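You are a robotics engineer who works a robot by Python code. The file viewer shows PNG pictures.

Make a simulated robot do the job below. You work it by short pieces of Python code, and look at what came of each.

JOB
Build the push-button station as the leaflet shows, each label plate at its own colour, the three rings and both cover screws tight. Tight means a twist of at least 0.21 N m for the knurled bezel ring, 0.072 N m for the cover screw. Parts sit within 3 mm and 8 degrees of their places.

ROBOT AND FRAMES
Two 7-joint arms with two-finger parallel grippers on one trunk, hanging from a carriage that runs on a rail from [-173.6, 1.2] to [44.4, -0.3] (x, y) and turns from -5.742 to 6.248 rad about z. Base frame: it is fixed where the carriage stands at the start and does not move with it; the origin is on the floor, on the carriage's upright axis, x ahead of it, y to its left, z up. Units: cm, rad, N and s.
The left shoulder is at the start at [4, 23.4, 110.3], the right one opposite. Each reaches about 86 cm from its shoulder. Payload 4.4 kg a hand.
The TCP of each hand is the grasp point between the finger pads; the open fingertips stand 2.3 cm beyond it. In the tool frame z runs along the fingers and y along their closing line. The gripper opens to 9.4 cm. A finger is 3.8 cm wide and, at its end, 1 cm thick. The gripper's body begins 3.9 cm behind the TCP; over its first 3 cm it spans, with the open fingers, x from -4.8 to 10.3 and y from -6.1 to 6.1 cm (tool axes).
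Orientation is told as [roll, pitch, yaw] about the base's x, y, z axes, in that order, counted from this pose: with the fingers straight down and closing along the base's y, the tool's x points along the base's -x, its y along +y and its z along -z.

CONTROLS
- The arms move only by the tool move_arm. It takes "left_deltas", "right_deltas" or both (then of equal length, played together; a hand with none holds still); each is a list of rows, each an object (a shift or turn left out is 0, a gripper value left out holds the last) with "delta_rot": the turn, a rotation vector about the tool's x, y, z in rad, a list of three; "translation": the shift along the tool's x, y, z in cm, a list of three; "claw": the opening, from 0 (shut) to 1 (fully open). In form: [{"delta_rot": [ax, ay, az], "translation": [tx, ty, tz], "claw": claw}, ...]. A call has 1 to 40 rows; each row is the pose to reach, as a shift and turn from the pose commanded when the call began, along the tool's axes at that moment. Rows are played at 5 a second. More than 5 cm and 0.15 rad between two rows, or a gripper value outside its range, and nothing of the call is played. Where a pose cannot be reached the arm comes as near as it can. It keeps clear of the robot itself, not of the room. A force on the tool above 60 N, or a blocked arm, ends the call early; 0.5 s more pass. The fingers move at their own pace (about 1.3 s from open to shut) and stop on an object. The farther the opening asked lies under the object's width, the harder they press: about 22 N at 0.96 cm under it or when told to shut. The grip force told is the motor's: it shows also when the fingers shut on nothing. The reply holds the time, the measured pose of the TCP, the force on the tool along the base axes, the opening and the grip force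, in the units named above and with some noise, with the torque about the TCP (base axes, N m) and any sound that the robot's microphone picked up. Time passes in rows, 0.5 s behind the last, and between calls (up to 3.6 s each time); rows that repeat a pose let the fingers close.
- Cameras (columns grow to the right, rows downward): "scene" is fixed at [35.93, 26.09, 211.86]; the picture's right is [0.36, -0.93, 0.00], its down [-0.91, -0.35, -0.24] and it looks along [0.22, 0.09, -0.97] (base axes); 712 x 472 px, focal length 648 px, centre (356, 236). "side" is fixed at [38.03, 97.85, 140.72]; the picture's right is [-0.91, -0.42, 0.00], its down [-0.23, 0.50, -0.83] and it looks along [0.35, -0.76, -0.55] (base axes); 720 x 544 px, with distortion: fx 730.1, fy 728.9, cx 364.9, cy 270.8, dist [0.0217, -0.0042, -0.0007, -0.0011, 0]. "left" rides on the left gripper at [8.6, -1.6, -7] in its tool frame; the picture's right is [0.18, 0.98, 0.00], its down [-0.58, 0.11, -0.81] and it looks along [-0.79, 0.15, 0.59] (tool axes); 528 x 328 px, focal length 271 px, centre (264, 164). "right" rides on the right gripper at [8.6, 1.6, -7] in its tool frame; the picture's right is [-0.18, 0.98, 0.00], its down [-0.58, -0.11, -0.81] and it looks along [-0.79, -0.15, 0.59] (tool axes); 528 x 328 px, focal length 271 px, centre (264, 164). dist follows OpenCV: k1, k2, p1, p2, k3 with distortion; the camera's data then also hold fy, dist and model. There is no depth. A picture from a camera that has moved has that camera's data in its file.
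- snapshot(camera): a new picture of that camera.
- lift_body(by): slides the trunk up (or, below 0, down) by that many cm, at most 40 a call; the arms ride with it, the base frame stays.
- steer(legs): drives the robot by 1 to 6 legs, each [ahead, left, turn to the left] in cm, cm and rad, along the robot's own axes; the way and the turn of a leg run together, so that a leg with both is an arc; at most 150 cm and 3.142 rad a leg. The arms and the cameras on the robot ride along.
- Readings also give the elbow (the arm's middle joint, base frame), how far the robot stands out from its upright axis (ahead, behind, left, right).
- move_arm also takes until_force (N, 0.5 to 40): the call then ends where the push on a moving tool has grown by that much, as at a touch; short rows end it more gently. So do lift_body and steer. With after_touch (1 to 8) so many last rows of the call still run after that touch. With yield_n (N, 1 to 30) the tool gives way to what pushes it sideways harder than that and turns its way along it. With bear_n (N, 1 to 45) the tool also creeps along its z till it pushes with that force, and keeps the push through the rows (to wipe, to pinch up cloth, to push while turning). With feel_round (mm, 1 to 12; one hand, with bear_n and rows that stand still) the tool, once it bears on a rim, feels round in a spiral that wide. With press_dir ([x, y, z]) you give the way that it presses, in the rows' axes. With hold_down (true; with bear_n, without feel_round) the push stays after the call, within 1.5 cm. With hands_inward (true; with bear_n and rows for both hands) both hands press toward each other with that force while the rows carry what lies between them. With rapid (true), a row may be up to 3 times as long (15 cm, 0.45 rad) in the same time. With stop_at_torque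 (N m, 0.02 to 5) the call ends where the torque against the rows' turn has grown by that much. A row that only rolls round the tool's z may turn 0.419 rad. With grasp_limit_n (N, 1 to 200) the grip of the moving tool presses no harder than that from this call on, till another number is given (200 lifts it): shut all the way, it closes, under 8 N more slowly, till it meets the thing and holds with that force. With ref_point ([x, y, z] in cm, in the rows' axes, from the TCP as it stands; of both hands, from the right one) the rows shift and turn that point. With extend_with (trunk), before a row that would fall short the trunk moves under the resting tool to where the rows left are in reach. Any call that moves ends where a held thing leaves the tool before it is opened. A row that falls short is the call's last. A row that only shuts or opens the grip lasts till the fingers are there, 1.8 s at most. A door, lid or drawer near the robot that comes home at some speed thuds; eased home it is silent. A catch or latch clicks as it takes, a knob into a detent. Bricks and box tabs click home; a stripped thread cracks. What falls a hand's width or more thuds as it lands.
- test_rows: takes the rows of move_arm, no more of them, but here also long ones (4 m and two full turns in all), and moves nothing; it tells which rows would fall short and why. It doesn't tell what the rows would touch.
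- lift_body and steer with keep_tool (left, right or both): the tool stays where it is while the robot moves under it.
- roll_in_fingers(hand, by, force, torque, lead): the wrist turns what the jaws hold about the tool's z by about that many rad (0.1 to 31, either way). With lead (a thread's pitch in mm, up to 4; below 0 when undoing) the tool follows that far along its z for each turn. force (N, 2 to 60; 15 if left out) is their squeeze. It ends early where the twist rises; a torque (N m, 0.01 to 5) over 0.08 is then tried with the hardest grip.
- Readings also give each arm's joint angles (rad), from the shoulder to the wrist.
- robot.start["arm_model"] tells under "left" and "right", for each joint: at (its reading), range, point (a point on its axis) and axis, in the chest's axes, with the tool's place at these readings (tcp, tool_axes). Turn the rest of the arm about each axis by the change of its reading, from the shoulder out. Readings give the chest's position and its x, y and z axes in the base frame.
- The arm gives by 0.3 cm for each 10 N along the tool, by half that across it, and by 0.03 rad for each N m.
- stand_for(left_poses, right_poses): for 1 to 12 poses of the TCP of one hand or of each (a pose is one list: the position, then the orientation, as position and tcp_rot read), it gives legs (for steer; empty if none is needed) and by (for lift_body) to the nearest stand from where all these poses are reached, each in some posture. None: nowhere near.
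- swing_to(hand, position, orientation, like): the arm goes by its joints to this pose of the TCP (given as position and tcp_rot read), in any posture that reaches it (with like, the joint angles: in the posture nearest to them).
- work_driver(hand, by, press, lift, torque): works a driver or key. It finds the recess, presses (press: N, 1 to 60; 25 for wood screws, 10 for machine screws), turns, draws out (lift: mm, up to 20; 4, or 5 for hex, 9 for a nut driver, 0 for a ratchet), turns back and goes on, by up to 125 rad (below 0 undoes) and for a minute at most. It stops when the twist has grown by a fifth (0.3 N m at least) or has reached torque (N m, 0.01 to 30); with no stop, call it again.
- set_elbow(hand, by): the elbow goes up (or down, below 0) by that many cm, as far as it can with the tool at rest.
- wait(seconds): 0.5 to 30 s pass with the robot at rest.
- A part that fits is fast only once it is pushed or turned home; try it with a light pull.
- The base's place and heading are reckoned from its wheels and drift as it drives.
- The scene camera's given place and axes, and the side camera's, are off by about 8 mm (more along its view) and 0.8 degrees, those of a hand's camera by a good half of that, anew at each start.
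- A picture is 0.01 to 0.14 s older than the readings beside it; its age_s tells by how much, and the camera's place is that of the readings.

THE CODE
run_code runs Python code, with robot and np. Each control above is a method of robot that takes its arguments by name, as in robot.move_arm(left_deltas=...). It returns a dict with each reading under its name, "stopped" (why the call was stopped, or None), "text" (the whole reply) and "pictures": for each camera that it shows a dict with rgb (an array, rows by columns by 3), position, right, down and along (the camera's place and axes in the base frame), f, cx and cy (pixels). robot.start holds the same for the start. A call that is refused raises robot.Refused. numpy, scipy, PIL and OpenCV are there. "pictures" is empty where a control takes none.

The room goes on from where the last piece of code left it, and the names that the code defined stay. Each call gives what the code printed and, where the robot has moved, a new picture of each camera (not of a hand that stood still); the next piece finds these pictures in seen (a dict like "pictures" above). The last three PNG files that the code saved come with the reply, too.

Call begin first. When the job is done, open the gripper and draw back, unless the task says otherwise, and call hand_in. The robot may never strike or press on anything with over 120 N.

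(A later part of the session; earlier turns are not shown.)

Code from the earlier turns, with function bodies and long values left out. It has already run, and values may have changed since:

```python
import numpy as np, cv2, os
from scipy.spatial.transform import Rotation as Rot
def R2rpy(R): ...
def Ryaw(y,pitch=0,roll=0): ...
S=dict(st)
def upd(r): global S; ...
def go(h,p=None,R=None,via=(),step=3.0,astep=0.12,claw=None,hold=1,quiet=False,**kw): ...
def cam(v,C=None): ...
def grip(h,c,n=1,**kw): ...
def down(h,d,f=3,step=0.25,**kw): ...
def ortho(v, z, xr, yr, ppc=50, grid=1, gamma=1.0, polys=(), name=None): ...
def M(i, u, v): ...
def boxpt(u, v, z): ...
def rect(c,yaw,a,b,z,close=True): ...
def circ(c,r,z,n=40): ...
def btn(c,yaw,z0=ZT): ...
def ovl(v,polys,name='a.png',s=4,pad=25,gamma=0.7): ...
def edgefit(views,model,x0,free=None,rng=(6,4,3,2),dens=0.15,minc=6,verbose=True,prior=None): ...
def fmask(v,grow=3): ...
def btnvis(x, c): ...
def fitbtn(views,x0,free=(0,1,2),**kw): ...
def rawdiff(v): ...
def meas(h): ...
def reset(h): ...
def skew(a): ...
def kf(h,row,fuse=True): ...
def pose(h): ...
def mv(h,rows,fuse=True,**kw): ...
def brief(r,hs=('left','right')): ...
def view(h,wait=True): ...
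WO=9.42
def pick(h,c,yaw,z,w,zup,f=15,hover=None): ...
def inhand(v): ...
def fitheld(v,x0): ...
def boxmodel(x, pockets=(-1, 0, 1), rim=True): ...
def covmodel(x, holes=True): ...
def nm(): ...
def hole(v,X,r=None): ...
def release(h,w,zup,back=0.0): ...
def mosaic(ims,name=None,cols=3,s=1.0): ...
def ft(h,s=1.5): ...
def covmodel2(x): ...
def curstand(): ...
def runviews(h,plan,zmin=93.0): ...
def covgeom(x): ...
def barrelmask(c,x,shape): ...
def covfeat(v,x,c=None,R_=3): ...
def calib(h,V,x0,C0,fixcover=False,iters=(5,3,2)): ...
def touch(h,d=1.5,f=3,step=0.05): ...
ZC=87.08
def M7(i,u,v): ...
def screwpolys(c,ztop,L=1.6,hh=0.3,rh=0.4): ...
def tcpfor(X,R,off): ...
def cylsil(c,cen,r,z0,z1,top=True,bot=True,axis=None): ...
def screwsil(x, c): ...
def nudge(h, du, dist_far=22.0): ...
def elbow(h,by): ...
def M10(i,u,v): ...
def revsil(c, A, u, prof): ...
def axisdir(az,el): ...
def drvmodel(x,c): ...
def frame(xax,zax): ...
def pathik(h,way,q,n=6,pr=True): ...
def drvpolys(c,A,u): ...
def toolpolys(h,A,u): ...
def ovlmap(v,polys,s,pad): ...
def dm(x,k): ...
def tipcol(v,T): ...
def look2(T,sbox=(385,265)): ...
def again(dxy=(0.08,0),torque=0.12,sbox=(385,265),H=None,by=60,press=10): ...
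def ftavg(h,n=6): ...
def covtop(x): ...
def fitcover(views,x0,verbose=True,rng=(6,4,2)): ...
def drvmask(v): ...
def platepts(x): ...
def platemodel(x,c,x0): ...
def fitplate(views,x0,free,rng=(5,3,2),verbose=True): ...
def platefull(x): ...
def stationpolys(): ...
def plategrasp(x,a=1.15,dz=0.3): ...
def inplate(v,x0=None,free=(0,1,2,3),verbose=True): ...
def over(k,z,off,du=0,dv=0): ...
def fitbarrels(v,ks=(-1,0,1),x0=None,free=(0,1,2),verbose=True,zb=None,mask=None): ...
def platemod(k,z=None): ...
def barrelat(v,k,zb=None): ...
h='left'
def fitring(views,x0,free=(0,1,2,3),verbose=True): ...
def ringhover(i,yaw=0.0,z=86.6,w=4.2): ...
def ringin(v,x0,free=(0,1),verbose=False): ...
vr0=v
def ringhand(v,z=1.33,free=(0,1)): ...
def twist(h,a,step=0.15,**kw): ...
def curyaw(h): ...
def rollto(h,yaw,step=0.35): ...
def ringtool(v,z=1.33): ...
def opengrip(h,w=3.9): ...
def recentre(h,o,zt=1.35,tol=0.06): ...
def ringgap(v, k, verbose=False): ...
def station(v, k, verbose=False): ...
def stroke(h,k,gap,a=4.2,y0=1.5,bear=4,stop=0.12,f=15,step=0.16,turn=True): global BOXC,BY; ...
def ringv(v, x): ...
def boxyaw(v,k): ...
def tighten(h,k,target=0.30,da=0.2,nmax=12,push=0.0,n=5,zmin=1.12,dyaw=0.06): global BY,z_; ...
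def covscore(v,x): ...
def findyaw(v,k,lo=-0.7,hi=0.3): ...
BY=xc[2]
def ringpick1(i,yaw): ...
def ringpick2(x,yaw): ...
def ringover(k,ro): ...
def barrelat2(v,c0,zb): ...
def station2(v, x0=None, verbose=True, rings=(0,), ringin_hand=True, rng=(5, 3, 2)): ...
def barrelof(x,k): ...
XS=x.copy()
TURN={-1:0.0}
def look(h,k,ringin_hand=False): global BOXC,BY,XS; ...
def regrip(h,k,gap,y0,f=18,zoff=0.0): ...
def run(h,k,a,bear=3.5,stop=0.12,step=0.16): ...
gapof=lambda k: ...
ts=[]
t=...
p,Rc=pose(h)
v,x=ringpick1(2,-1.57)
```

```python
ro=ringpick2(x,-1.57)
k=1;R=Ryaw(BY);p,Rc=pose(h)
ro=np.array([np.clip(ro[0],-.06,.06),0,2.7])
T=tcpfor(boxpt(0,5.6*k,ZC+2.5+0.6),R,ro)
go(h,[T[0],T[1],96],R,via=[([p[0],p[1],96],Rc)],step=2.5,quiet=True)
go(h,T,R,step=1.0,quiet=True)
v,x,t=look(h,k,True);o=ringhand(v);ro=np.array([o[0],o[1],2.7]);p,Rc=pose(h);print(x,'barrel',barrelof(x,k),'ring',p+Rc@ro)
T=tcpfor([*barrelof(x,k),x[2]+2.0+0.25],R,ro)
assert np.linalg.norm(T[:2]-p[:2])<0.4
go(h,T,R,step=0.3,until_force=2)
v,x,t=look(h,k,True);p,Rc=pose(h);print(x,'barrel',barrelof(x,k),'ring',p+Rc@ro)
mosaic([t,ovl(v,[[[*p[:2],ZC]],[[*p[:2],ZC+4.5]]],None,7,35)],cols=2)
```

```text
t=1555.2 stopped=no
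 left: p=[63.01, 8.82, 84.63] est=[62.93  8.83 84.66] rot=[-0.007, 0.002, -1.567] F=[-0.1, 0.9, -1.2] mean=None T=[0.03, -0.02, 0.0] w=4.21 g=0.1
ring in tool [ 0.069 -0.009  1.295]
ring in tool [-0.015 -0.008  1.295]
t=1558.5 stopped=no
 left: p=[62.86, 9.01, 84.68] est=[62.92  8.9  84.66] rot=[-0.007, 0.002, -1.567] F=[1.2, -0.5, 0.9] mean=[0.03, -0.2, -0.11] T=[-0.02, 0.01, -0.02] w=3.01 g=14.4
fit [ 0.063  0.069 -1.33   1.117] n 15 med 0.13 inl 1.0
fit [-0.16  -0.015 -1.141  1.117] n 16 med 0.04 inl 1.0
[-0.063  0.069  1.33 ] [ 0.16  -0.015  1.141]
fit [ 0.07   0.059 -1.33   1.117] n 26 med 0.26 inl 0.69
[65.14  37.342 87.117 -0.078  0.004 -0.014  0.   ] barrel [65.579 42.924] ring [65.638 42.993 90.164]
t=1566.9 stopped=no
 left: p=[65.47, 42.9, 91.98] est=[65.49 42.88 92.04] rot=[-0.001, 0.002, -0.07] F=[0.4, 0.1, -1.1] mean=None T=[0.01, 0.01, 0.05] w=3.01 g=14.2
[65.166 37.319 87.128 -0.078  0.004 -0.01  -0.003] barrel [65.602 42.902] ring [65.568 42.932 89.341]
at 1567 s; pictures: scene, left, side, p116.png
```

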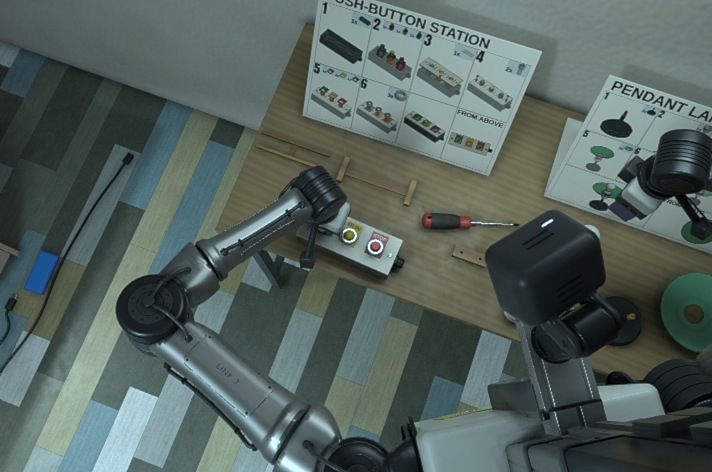

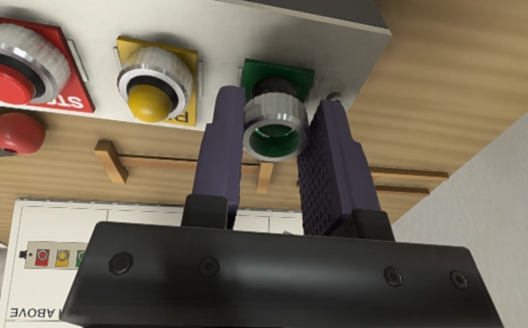

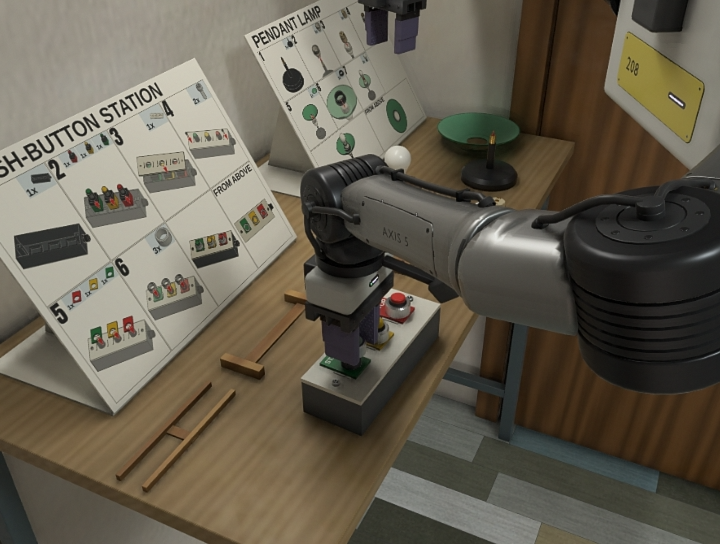

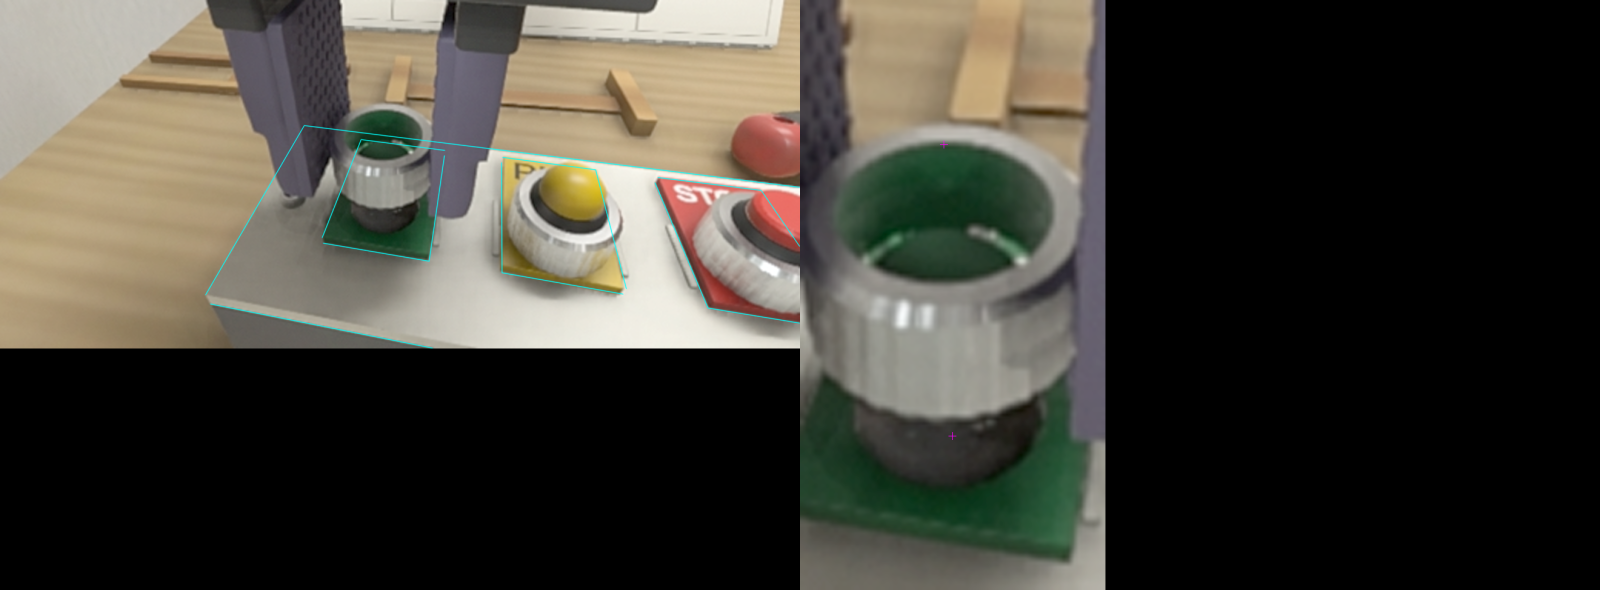

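```python
def ringfull(v,free=(0,1,2,3,4)):
    w=inhand(v);w['mask']=None
    def model(x,k):
        Rr=Rot.from_euler('xy',x[3:5]).as_matrix();f=lambda r,t,z:x[:3]+Rr@np.array([r*np.cos(t),r*np.sin(t),z])
        return [[f(1.117,t,0) for t in np.linspace(0,2*np.pi,37)],[f(1.53,t,-1.37) for t in np.linspace(np.pi-1.1,np.pi+1.1,14)]]
    x=edgefit([w],model,np.array([0,0,-1.3,0,0]),free=list(free),rng=(4,2.5,2),dens=0.08,minc=12)
    return x,ovl(w,model(x,0),None,8,14)
x1,t1=ringfull(v,(0,1,2));x2_,t2=ringfull(v)
x3,t3=ringfull(vr0,(0,1,2))
mosaic([t1,t2,t3],cols=3)
```

```text
fit [-0.146 -0.021 -1.17   0.     0.   ] n 103 med 0.19 inl 0.94
fit [-0.167 -0.028 -1.139 -0.004  0.023] n 105 med 0.15 inl 0.95
fit [-0.11  -0.015 -1.255  0.     0.   ] n 69 med 0.09 inl 1.0
at 1567 s; pictures: p117.png
```

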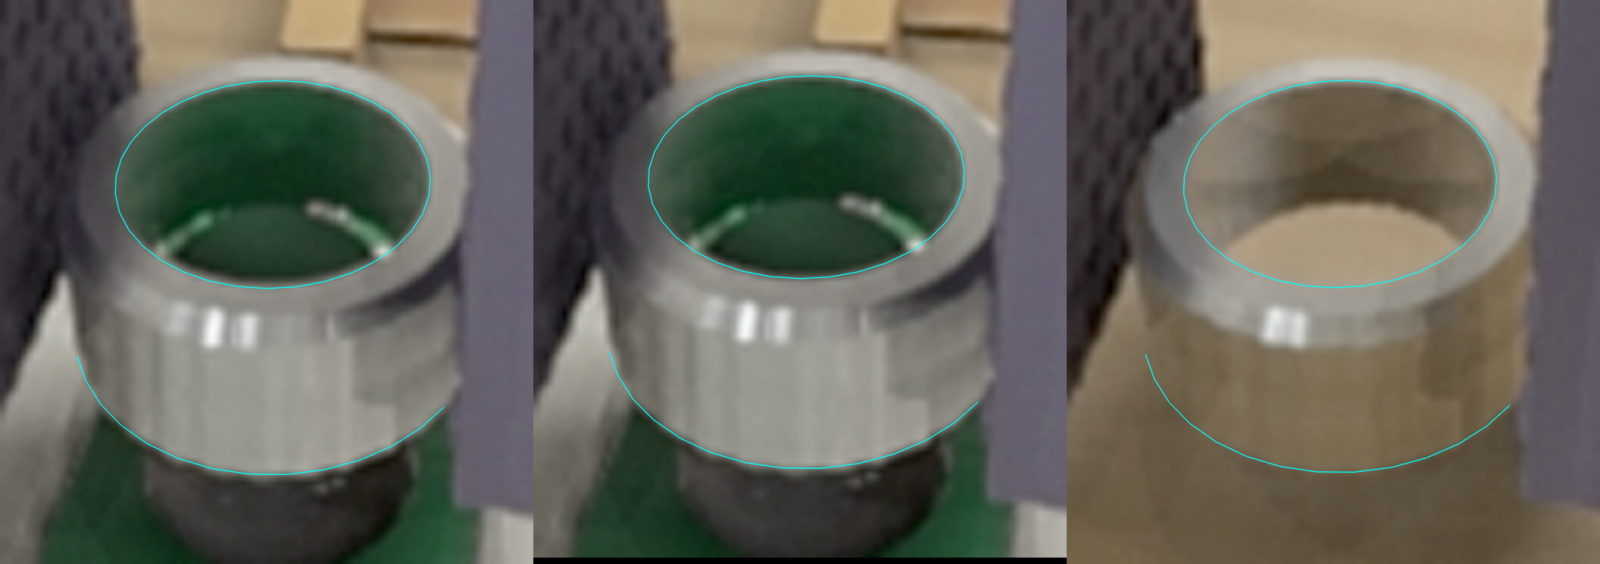

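```python
p,Rc=pose(h);ro=np.array([0.05,0,2.62])
q=p+[0.07,0.0,0]
go(h,q,Rc,via=[(q+[0,0,0.6],Rc),(q+[0,0,0.6],Rc)],step=0.3,quiet=True)
p,Rc=pose(h)
r=go(h,[p[0],p[1],90.2],Rc,step=0.12,until_force=2.5,hold=0)
v,x,t=look(h,1,True);p,Rc=pose(h);print('ring bottom over cover',p[2]-ro[2]-x[2],ftavg(h,2),'barrel',barrelof(x,1),'ring',p+Rc@ro)
mosaic([t,ovl(v,[[[*p[:2],ZC]],[[*p[:2],ZC+3]]],None,7,45)],cols=2)
```

```text
t=1572.2 stopped=stopped in row 14 (left hand): the force on the tool changed by as muc
 left: p=[65.5, 42.82, 90.71] est=[65.56 42.88 90.71] rot=[-0.001, 0.001, -0.07] F=[0.6, 0.0, -0.2] mean=None T=[-0.02, 0.0, 0.0] w=3.01 g=14.5
  * stopped in row 14 (left hand): the force on the tool changed by as much as was asked; the commanded pose now lies on the row's line, as far along as the tool got
ring bottom over cover 0.9518526766177757 (array([-0.025, -0.065,  0.3  ]), array([-0.01 , -0.005, -0.005])) barrel [65.561 42.877] ring [65.514 42.883 88.09 ]
at 1574 s; pictures: scene, left, side, p118.png
```

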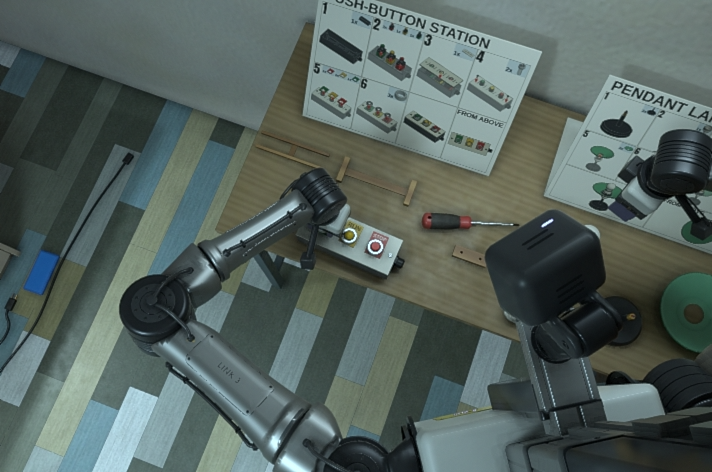

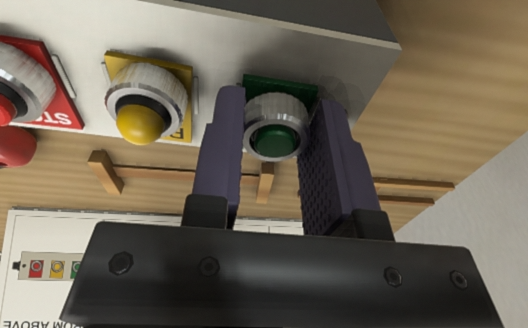

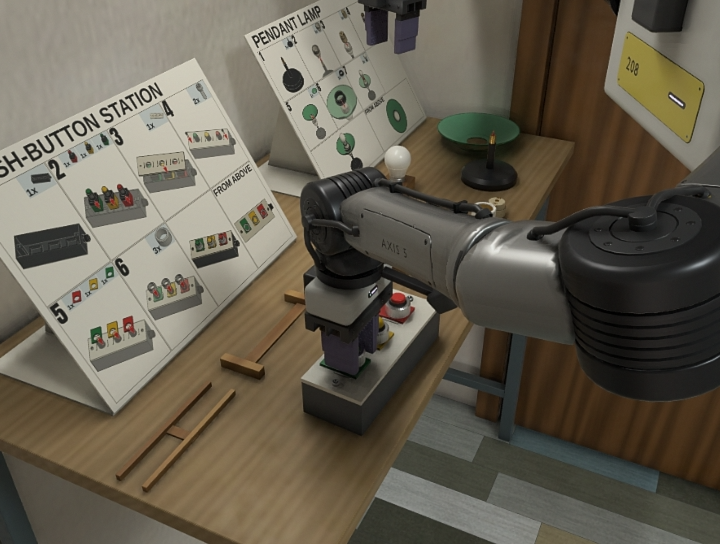

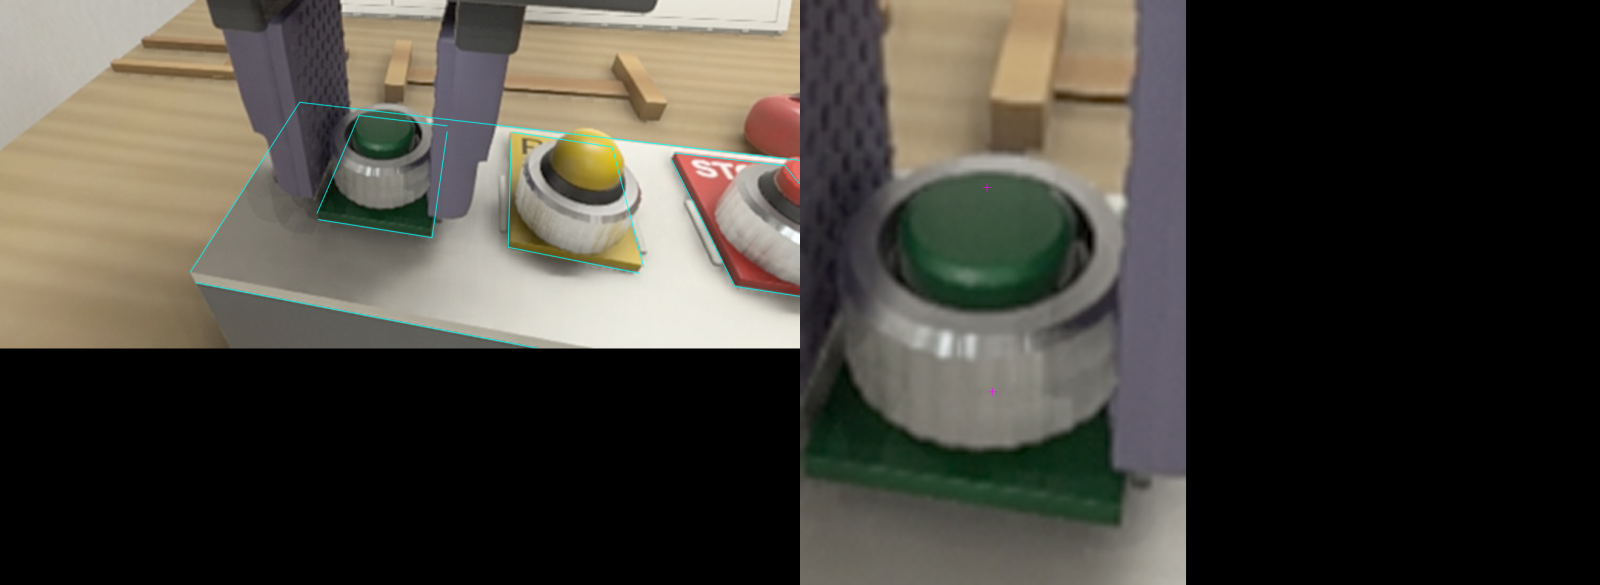

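```python
RINGS=[0,-1,1];TURN[1]=0.0
ts=[run(h,1,2.6)]
for i in range(3):
    regrip(h,1,gapof(1),1.45);ts.append(run(h,1,4.2))
mosaic([ts[0],ts[-1]],cols=1)
```

```text
t=1577.6 stopped=no
 left: p=[65.49, 42.9, 90.55] est=[65.49 42.9  90.55] rot=[0.003, -0.002, -2.672] F=[0.3, -0.2, 3.9] mean=None T=[0.01, 0.02, 0.0] w=3.01 g=14.1
turned 2.6 total 2.61 box [65.129 37.291 87.048 -0.071 -0.012 -0.038 -0.016] hand over cover 3.5 ring z 1.26 T 0.03 F 3.4 elbow 115.81
 off [-0.11  0.04  1.2 ] off [-0.02 -0.    1.39]t=1592.9 stopped=no
 left: p=[65.47, 42.89, 90.57] est=[65.47 42.89 90.57] rot=[-0.002, -0.002, -2.747] F=[-0.6, -1.5, 4.0] mean=None T=[-0.01, 0.04, 0.02] w=2.94 g=16.1
turned 4.2 total 6.8 box [65.102 37.295 87.144 -0.075 -0.009 -0.036 -0.013] hand over cover 3.43 ring z 1.33 T 0.033 F 3.1 elbow 113.94
 off [-0.05 -0.02  1.31] off [-0.04 -0.02  1.32]t=1607.2 stopped=no
 left: p=[65.6, 42.93, 90.42] est=[65.6  42.93 90.42] rot=[0.0, 0.0, -2.747] F=[0.2, 0.5, 3.5] mean=None T=[-0.01, -0.03, 0.05] w=2.93 g=16.3
turned 4.2 total 11.0 box [65.242 37.336 87.161 -0.075 -0.006 -0.035 -0.01 ] hand over cover 3.26 ring z 1.27 T 0.027 F 3.4 elbow 112.58
 off [-0.13  0.01  1.17] off [ 0.05 -0.07  1.39]t=1622.1 stopped=no
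 left: p=[65.5, 43.06, 90.35] est=[65.5  43.06 90.35] rot=[-0.003, -0.003, -2.749] F=[-1.2, 0.5, 3.5] mean=None T=[-0.02, 0.0, 0.06] w=2.93 g=16.7
turned 4.2 total 15.2 box [65.164 37.516 87.104 -0.079 -0.002 -0.035 -0.014] hand over cover 3.25 ring z 1.43 T 0.043 F 3.4 elbow 111.14
at 1624 s; pictures: scene, left, side, p119.png
```

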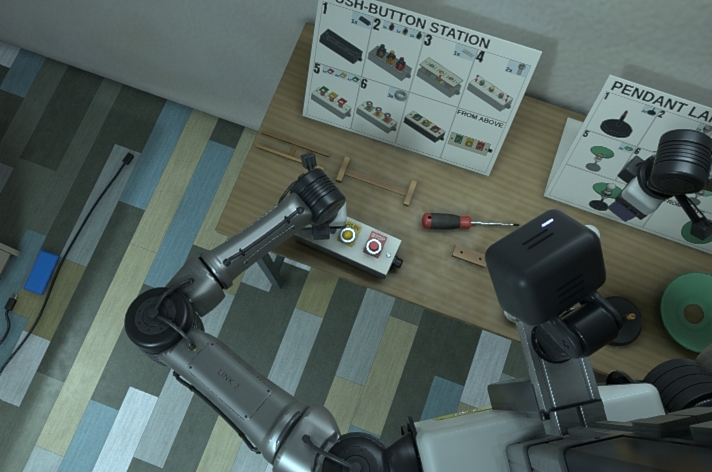

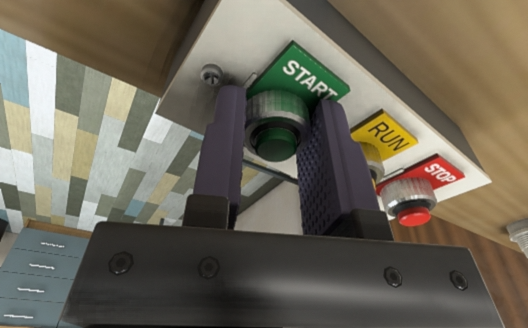

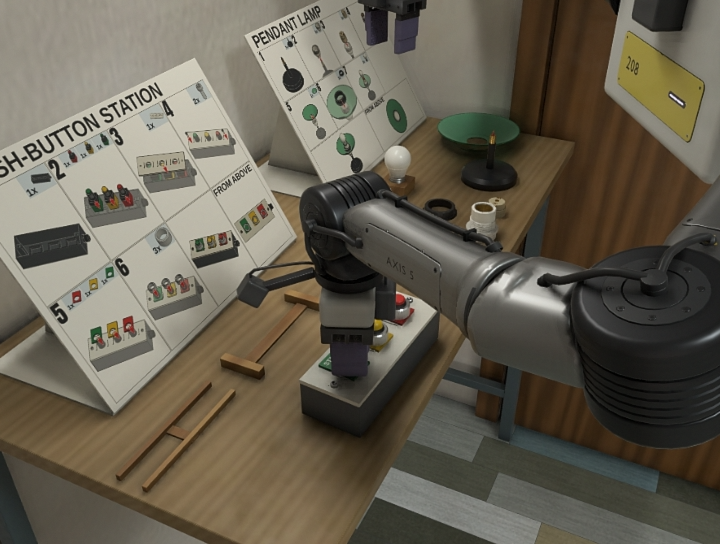

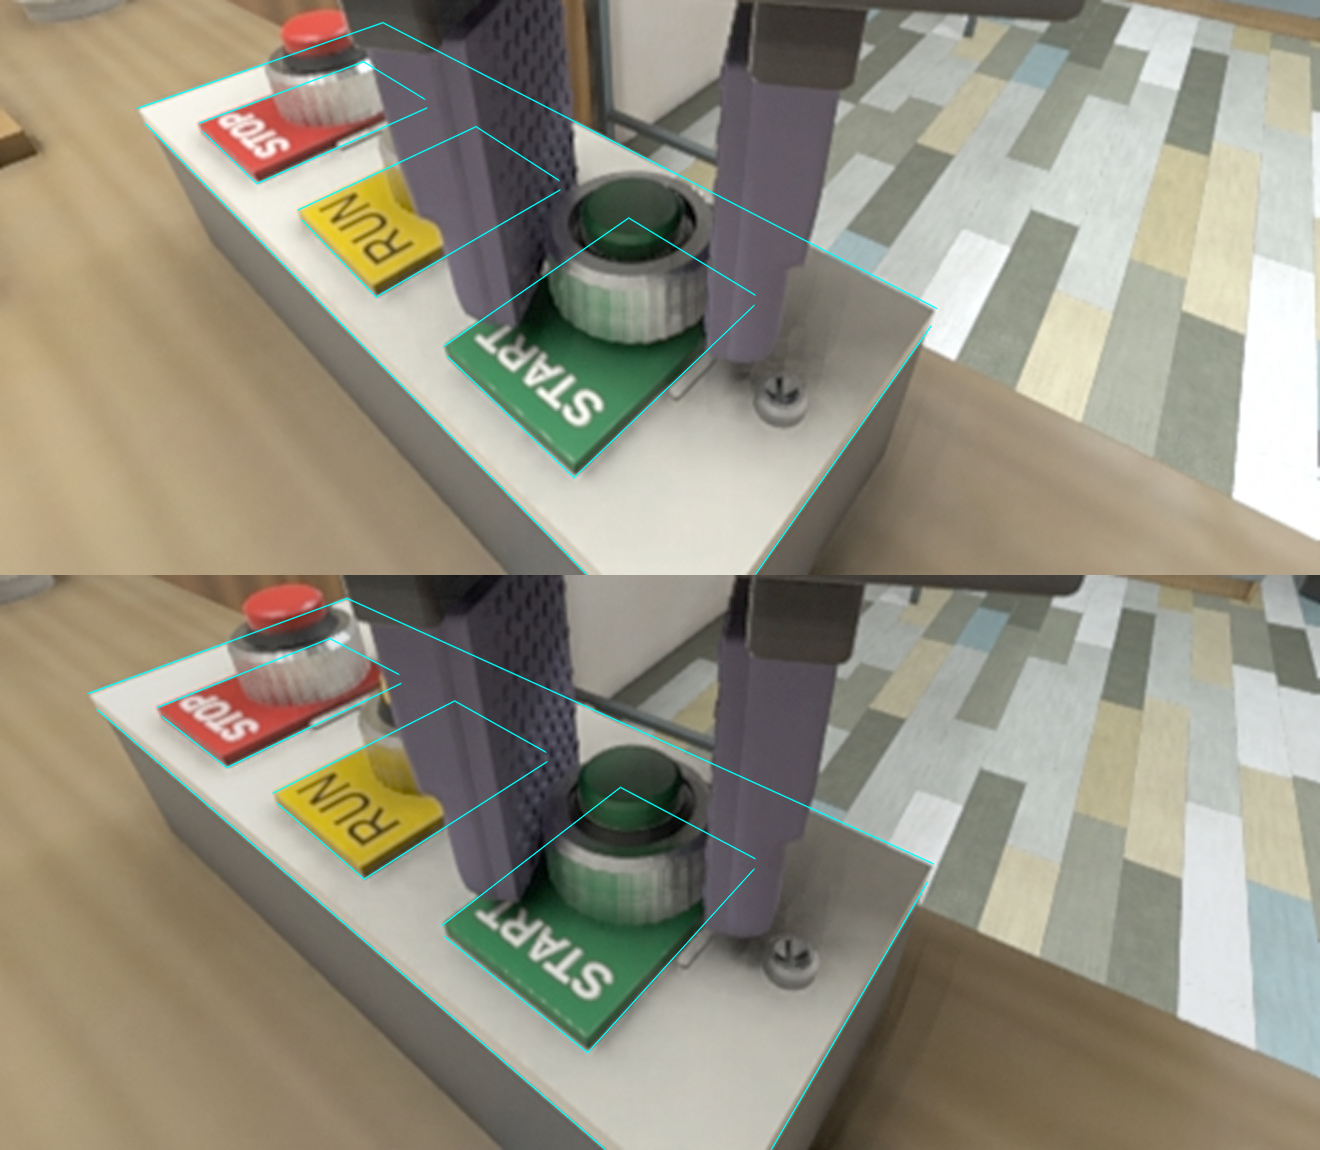

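```python
regrip(h,1,gapof(1),1.45);t=run(h,1,4.2)
opengrip(h);reset(h);rollto(h,-0.2)
v,x,t=look(h,1);print(x)
def holdpose(sg,th,vv=9.4,z=86.0):
    ev=np.array([-np.sin(BY),np.cos(BY),0])*(-sg);up=np.array([0,0,1.])
    zt=np.sin(th)*ev-np.cos(th)*up;xt=-np.cos(th)*ev-np.sin(th)*up
    return boxpt(0,sg*vv,z),np.stack([xt,np.cross(zt,xt),zt],1)
PH,RH=holdpose(-1,0.5);print(PH,R2rpy(RH))
reset('right');p0,R0_=pose('right')
q=pathik('right',[(p0,R0_),([72,12,104],RH),(PH-RH[:,2]*7,RH),(PH,RH)],S['right_joint angles'],n=4)
```

```text
off [-0.18 -0.06  1.33] off [0.02 0.01 1.36]t=1637.1 stopped=no
 left: p=[65.53, 43.14, 90.23] est=[65.53 43.14 90.23] rot=[-0.004, -0.002, -2.743] F=[-1.2, -0.2, 3.6] mean=None T=[0.0, 0.02, 0.01] w=2.95 g=17.0
turned 4.2 total 19.39 box [65.15  37.575 87.103 -0.081 -0.006 -0.039 -0.021] hand over cover 3.13 ring z 1.35 T 0.04 F 3.0 elbow 109.69
[65.132 37.823 87.125 -0.086  0.013 -0.041 -0.013]
[64.327 28.457 86.   ] [ 0.    -0.5    1.485]
0.0 [ 2.14  1.11 -2.07  2.38  1.7  -1.29  0.49] [ 82. -37. 128.]
0.0 [ 2.06  1.   -2.03  2.43  1.58 -1.13  0.6 ] [ 84. -33. 129.]
0.36 [ 2.16  0.8  -2.21  2.43  1.44 -0.85  0.76] [ 85. -26. 133.]
0.28 [ 2.2   0.58 -2.33  2.43  1.13 -0.62  1.08] [ 84. -19. 137.]
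0.0 [ 2.05  0.47 -2.25  2.39  0.98 -0.71  1.24] [ 86. -14. 134.]
0.0 [ 1.93  0.36 -2.2   2.32  0.9  -0.77  1.34] [ 86.  -9. 131.]
0.0 [ 1.83  0.25 -2.17  2.23  0.85 -0.81  1.4 ] [ 85.  -5. 127.]
0.0 [ 1.75  0.14 -2.16  2.13  0.81 -0.83  1.43] [ 84.  -1. 124.]
0.0 [ 1.71  0.12 -2.17  2.08  0.79 -0.82  1.42] [ 84.   0. 123.]
0.0 [ 1.68  0.1  -2.19  2.04  0.78 -0.81  1.42] [ 83.   1. 122.]
0.0 [ 1.65  0.08 -2.2   1.99  0.76 -0.79  1.41] [ 83.   2. 120.]
0.0 [ 1.61  0.06 -2.21  1.94  0.75 -0.78  1.4 ] [ 83.   2. 119.]
at 1642 s; pictures: scene, left, side
```

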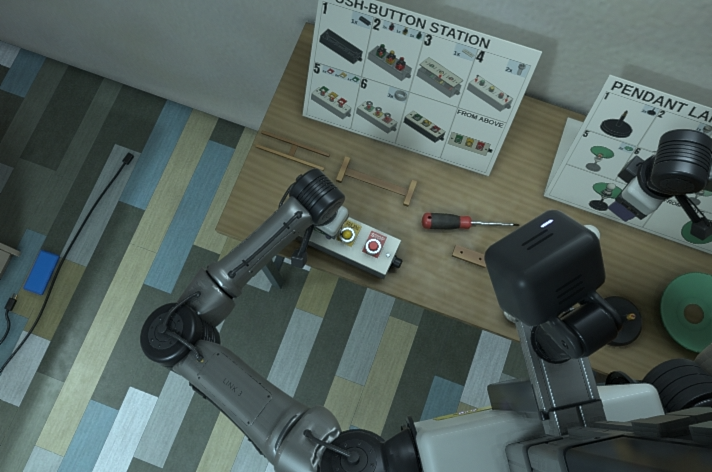

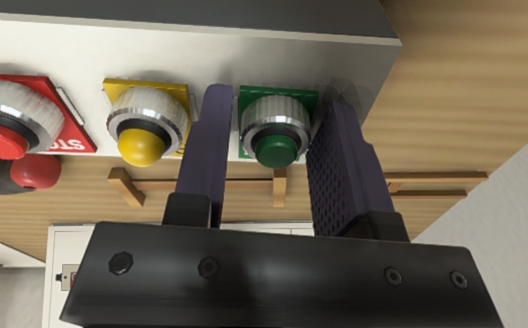

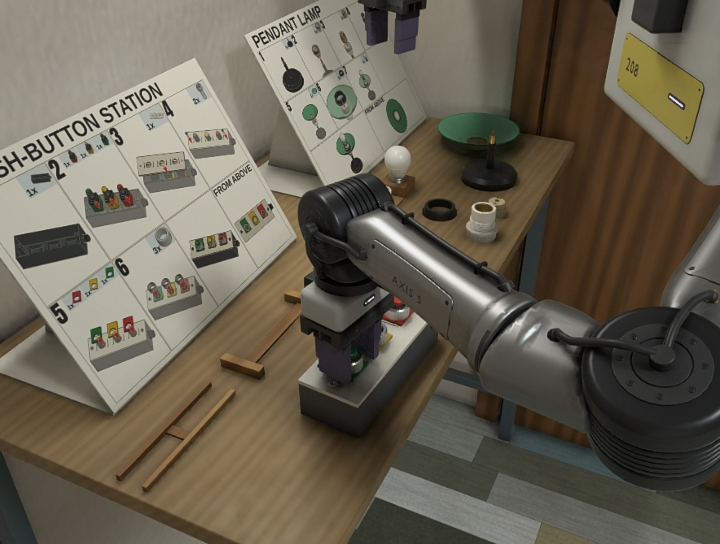

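```python
p,Rc=pose(h);go(h,p+[0,0,4.5],Rc,step=1.0,quiet=True)
elbow(h,12);reset(h)
p,Rc=pose(h);go(h,p+[0,0.5,0.5],Ryaw(-0.5),quiet=True)
v=fmask(view(h));x,t=station2(v,XS,rings=RINGS,ringin_hand=False);XS=x;BY=x[3];BOXC=x[:2].copy()
PH,RH=holdpose(-1,0.5)
p0,R0_=pose('right')
hov=PH-RH[:,2]*6.5
go('right',hov,RH,via=[([75,11,105],R0_),([68,21,99],Ryaw(1.4,-0.3))],claw=1.0,step=2.5)
print(S['right_joint angles'],S['right_elbow'])
vr=fmask(view('right'));xr,t2=station2(vr,XS,rings=RINGS,ringin_hand=False)
mosaic([t,t2],cols=1)
```

```text
None [36.59, 57.61, 114.81] [1.419, 0.82, -1.621, 1.916, 1.417, -1.452, 0.354] [ 0.027 -0.09  -0.044]
fit [65.138 37.625 87.114 -0.088 -0.003 -0.036 -0.016] n 400 med 0.22 inl 0.92
t=1650.9 stopped=no
 right: p=[63.95, 25.22, 91.68] est=[63.98 25.19 91.67] rot=[-0.001, -0.494, 1.481] F=[-0.5, -0.5, 0.5] mean=None T=[0.01, 0.02, 0.0] w=9.38 g=0.1
[1.616, 0.204, -2.035, 2.117, 0.845, -0.951, 1.276] [85.35, -2.85, 119.38]
fit [65.064 37.583 87.259 -0.086  0.064 -0.034 -0.077] n 438 med 0.17 inl 0.88
at 1651 s; pictures: scene, right, left, side, p120.png
```

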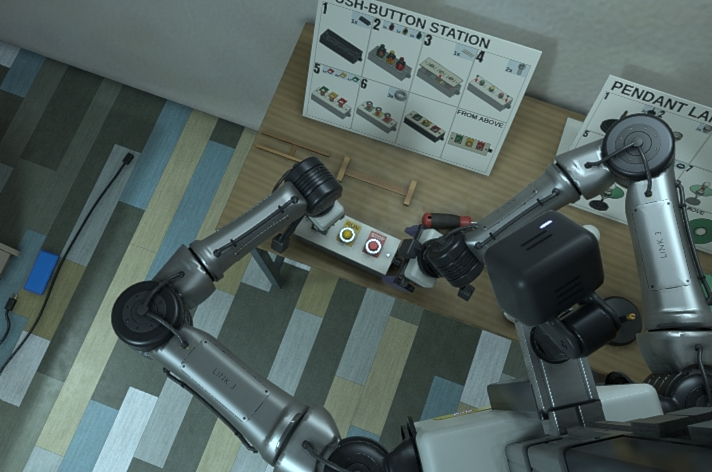

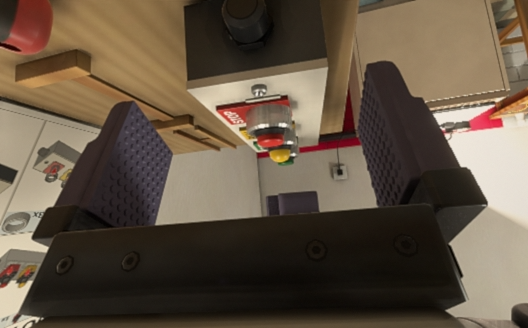

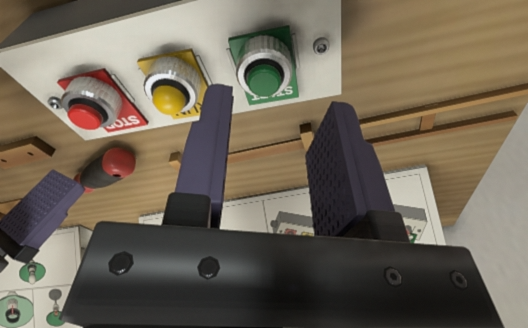

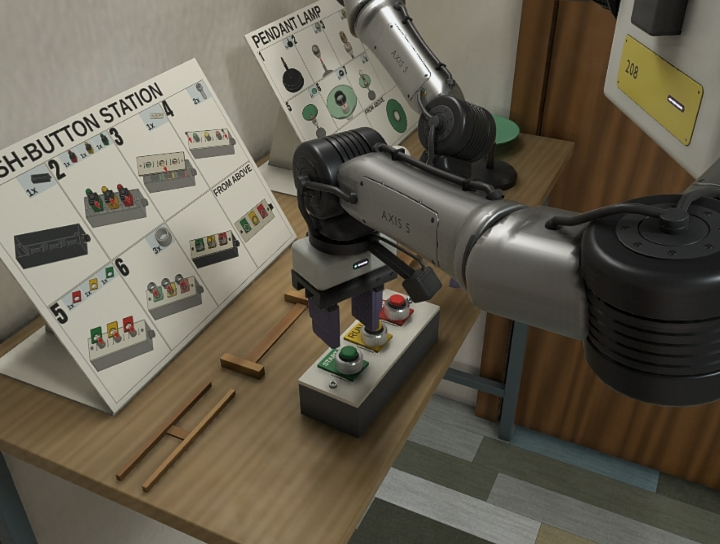

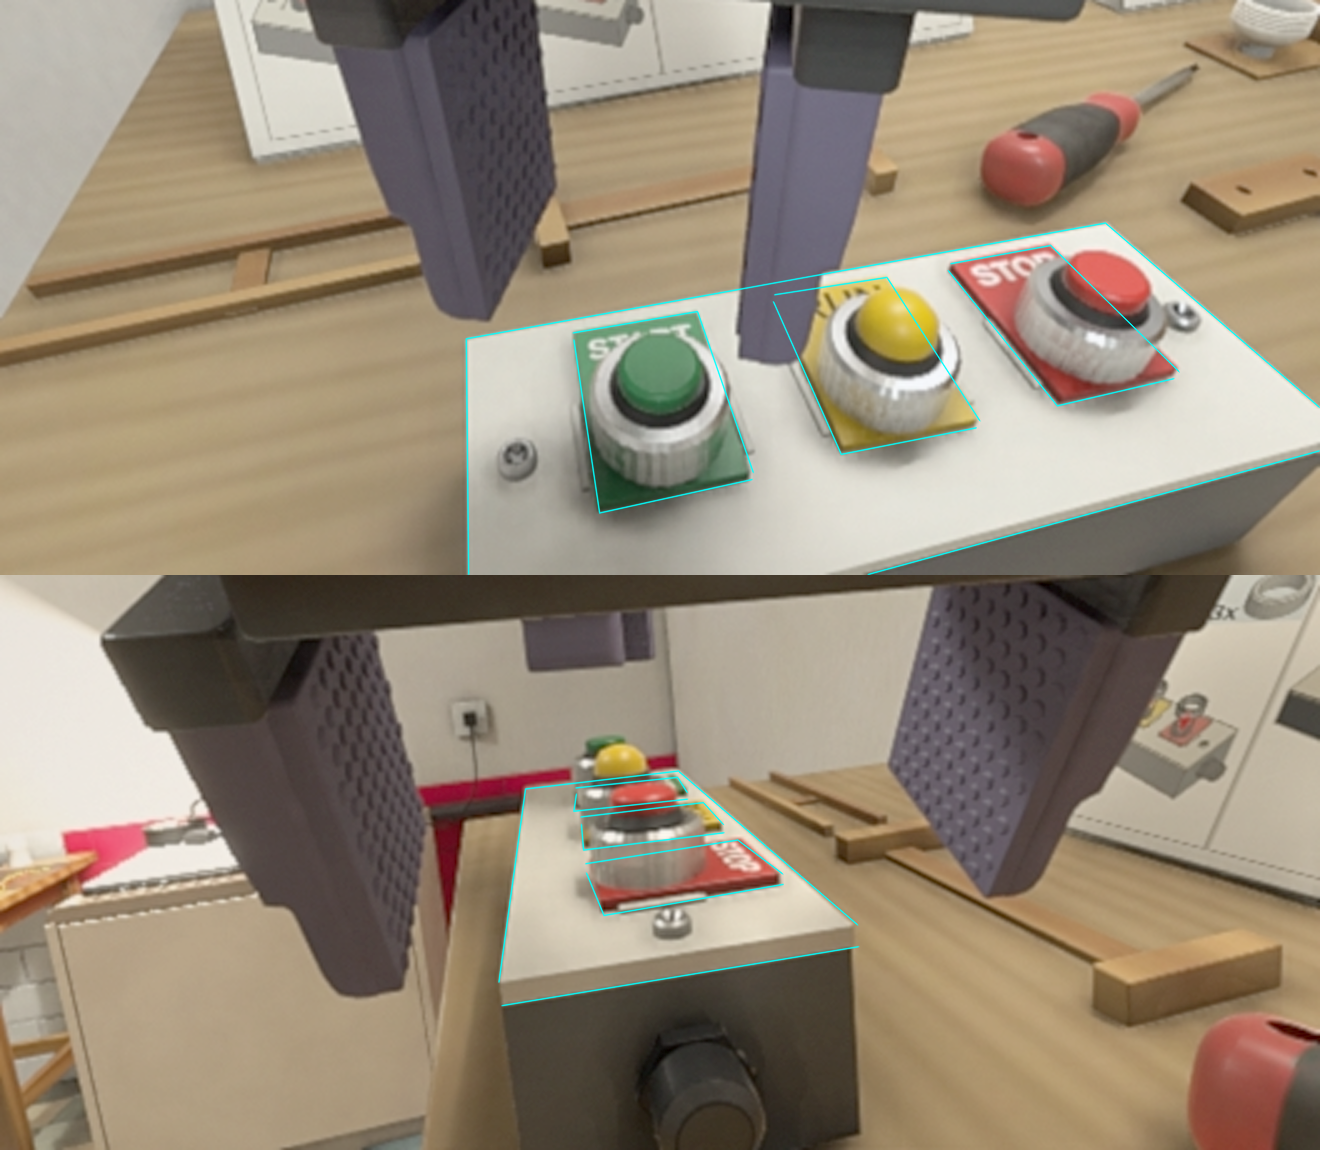

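```python
BOXC=xr[:2].copy();BY=-0.087
PH,RH=holdpose(-1,0.5)
r=go('right',PH,RH,via=[(PH-RH[:,2]*5,RH)],step=0.6,until_force=4)
if not r['stopped']:
    r=mv('right',[{'claw':0}]*3,grasp_limit_n=200);brief(r,('right',))
print(ftavg('right',3),S['right_elbow'])
v=fmask(view(h));x,t=station2(v,XS,rings=RINGS,ringin_hand=False);XS=x;BY=x[3];BOXC=x[:2].copy()
mosaic([t],cols=1)
```

```text
t=1654.3 stopped=no
 right: p=[64.3, 28.18, 86.01] est=[64.27 28.2  86.  ] rot=[0.005, -0.501, 1.481] F=[0.6, 0.4, 0.5] mean=None T=[0.02, 0.03, 0.01] w=9.38 g=0.1
t=1656.0 stopped=no
 right: p=[64.29, 28.17, 86.03] est=[64.27 28.2  86.  ] rot=[0.005, -0.501, 1.481] F=[-0.1, 0.1, 0.7] mean=[-0.06, 0.13, 0.18] T=[0.01, -0.04, 0.02] w=7.59 g=21.8
(array([-0.033, -0.08 ,  0.013]), array([ 0.087,  0.   , -0.017])) [83.97, -0.84, 115.24]
fit [65.17  37.641 87.095 -0.086 -0.013 -0.037 -0.012] n 395 med 0.2 inl 0.86
at 1658 s; pictures: scene, right, side, p121.png
```

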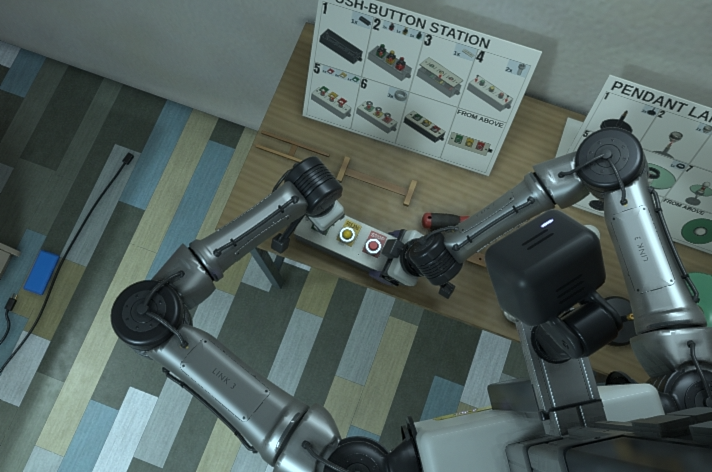

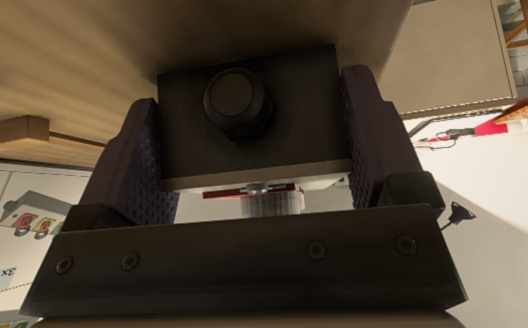

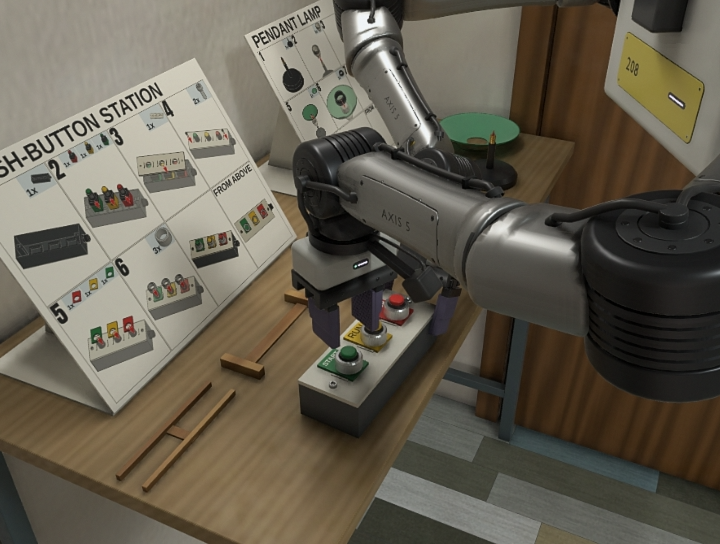

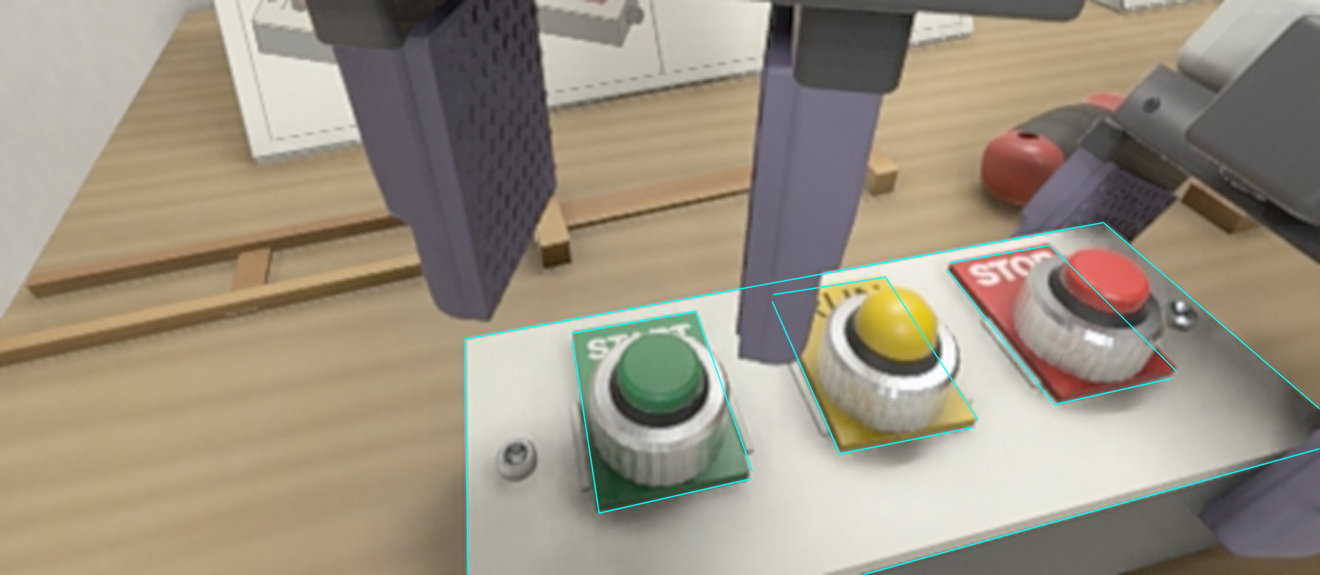

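```python
def sounds(r): return [l for l in r['text'].split('\n') if any(s in l.lower() for s in('sound','hear','crack','click','thud'))]
def ft2(n):
    A=[]
    for i in range(n):
        r=upd(robot.wait(seconds=0.5));A.append([*r['left_mean force'],*r['left_ft_torque'],*r['right_mean force'],*r['right_ft_torque']])
    A=np.mean(A,0);return {'left':(A[:3],A[3:6]),'right':(A[6:9],A[9:])}
def gripring(h,k,gap,yaw,zoff=0.0):
    c=barrelof(XS,k);R=Ryaw(yaw)
    go(h,[*c,93.3],R,claw=3.9/WO,quiet=True,astep=0.13,step=2)
    v=fmask(view(h));x,t=station2(v,XS,rings=RINGS,ringin_hand=False);c=barrelof(x,k)
    assert np.linalg.norm(c-pose(h)[0][:2])<0.35
    r=go(h,[*c,x[2]+0.29+gap+2.72+zoff],R,via=[([*c,92.4],R)],step=0.5,until_force=3,quiet=True)
    assert not r['stopped']
    v,x,t=look(h,k);p,Rc=pose(h);o=Rc.T@(np.array([*barrelof(x,k),x[2]+0.29+gap+1.37+zoff])-p);print('off',o)
    recentre(h,o,tol=0.05)
    r=mv(h,[{'claw':0}]*3,grasp_limit_n=200);brief(r,(h,))
    return t
def tighten(h,k,plan,target,n=6,ymin=-3.0):
    ot='right' if h=='left' else 'left';out=[]
    for da in plan:
        if curyaw(h)-da<ymin: print('end of stroke');break
        m=max(1,int(round(da/0.06)));rows=[{'delta_rot':[0,0,da*(j+1)/m]} for j in range(m)]
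        r=mv(h,rows+rows[-1:],fuse=False);D=ft2(n);F,T=D[h];TURN[k]=TURN.get(k,0)+da
        print('turn',round(TURN[k],2),'yaw',S[h+'_tcp_rot'][2],'F',F.round(1),'Tz',T[2].round(3),'z',S[h+'_position'][2],'w',S[h+'_gripper_width'],'| other F',D[ot][0].round(1),'Tz',D[ot][1][2].round(3),r['stopped'],sounds(r))
        out.append(T[2])
        if T[2]>=target or r['stopped'] or sounds(r) or np.linalg.norm(F)>12: break
    return out
t=gripring(h,1,0.14,0.15)
print(ft2(3))
out=tighten(h,1,[0.6]*5,0.12,n=4)
mosaic([t],cols=1)
```

```text
fit [65.245 37.739 87.017 -0.088 -0.017 -0.035 -0.034] n 216 med 0.15 inl 0.8
off [-0.024 -0.057  1.298]
t=1664.7 stopped=no
 left: p=[65.63, 43.23, 90.22] est=[65.72 43.25 90.22] rot=[0.001, 0.001, 0.152] F=[-0.6, -0.3, 1.3] mean=[0.06, -0.08, 0.09] T=[-0.03, 0.01, 0.0] w=2.96 g=21.8
{'left': (array([ 0.283, -0.02 , -0.003]), array([0.017, 0.003, 0.   ])), 'right': (array([-0.057, -0.017,  0.303]), array([-0.093, -0.007,  0.063]))}
turn 19.99 yaw -0.444 F [-0.1  0.1 -0. ] Tz 0.01 z 90.17 w 2.96 | other F [ 0.4 -0.   0.2] Tz 0.017 None []
turn 20.59 yaw -1.044 F [ 0.2  0.2 -0. ] Tz 0.0 z 90.15 w 2.96 | other F [ 0.5 -0.4  0.4] Tz 0.025 None []
turn 21.19 yaw -1.647 F [ 0.1 -0.   0.1] Tz 0.018 z 90.14 w 2.96 | other F [0.1 0.  0.3] Tz 0.025 None []
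turn 21.79 yaw -2.245 F [ 0.1 -0.2  0.1] Tz 0.01 z 90.27 w 2.96 | other F [ 0.5 -0.   0.2] Tz -0.035 None []
turn 22.39 yaw -2.842 F [ 0.6 -1.8  0.1] Tz 0.01 z 90.0 w 2.96 | other F [-0.3  0.9  0.1] Tz -0.01 None []
at 1688 s; pictures: scene, left, side, p122.png
```

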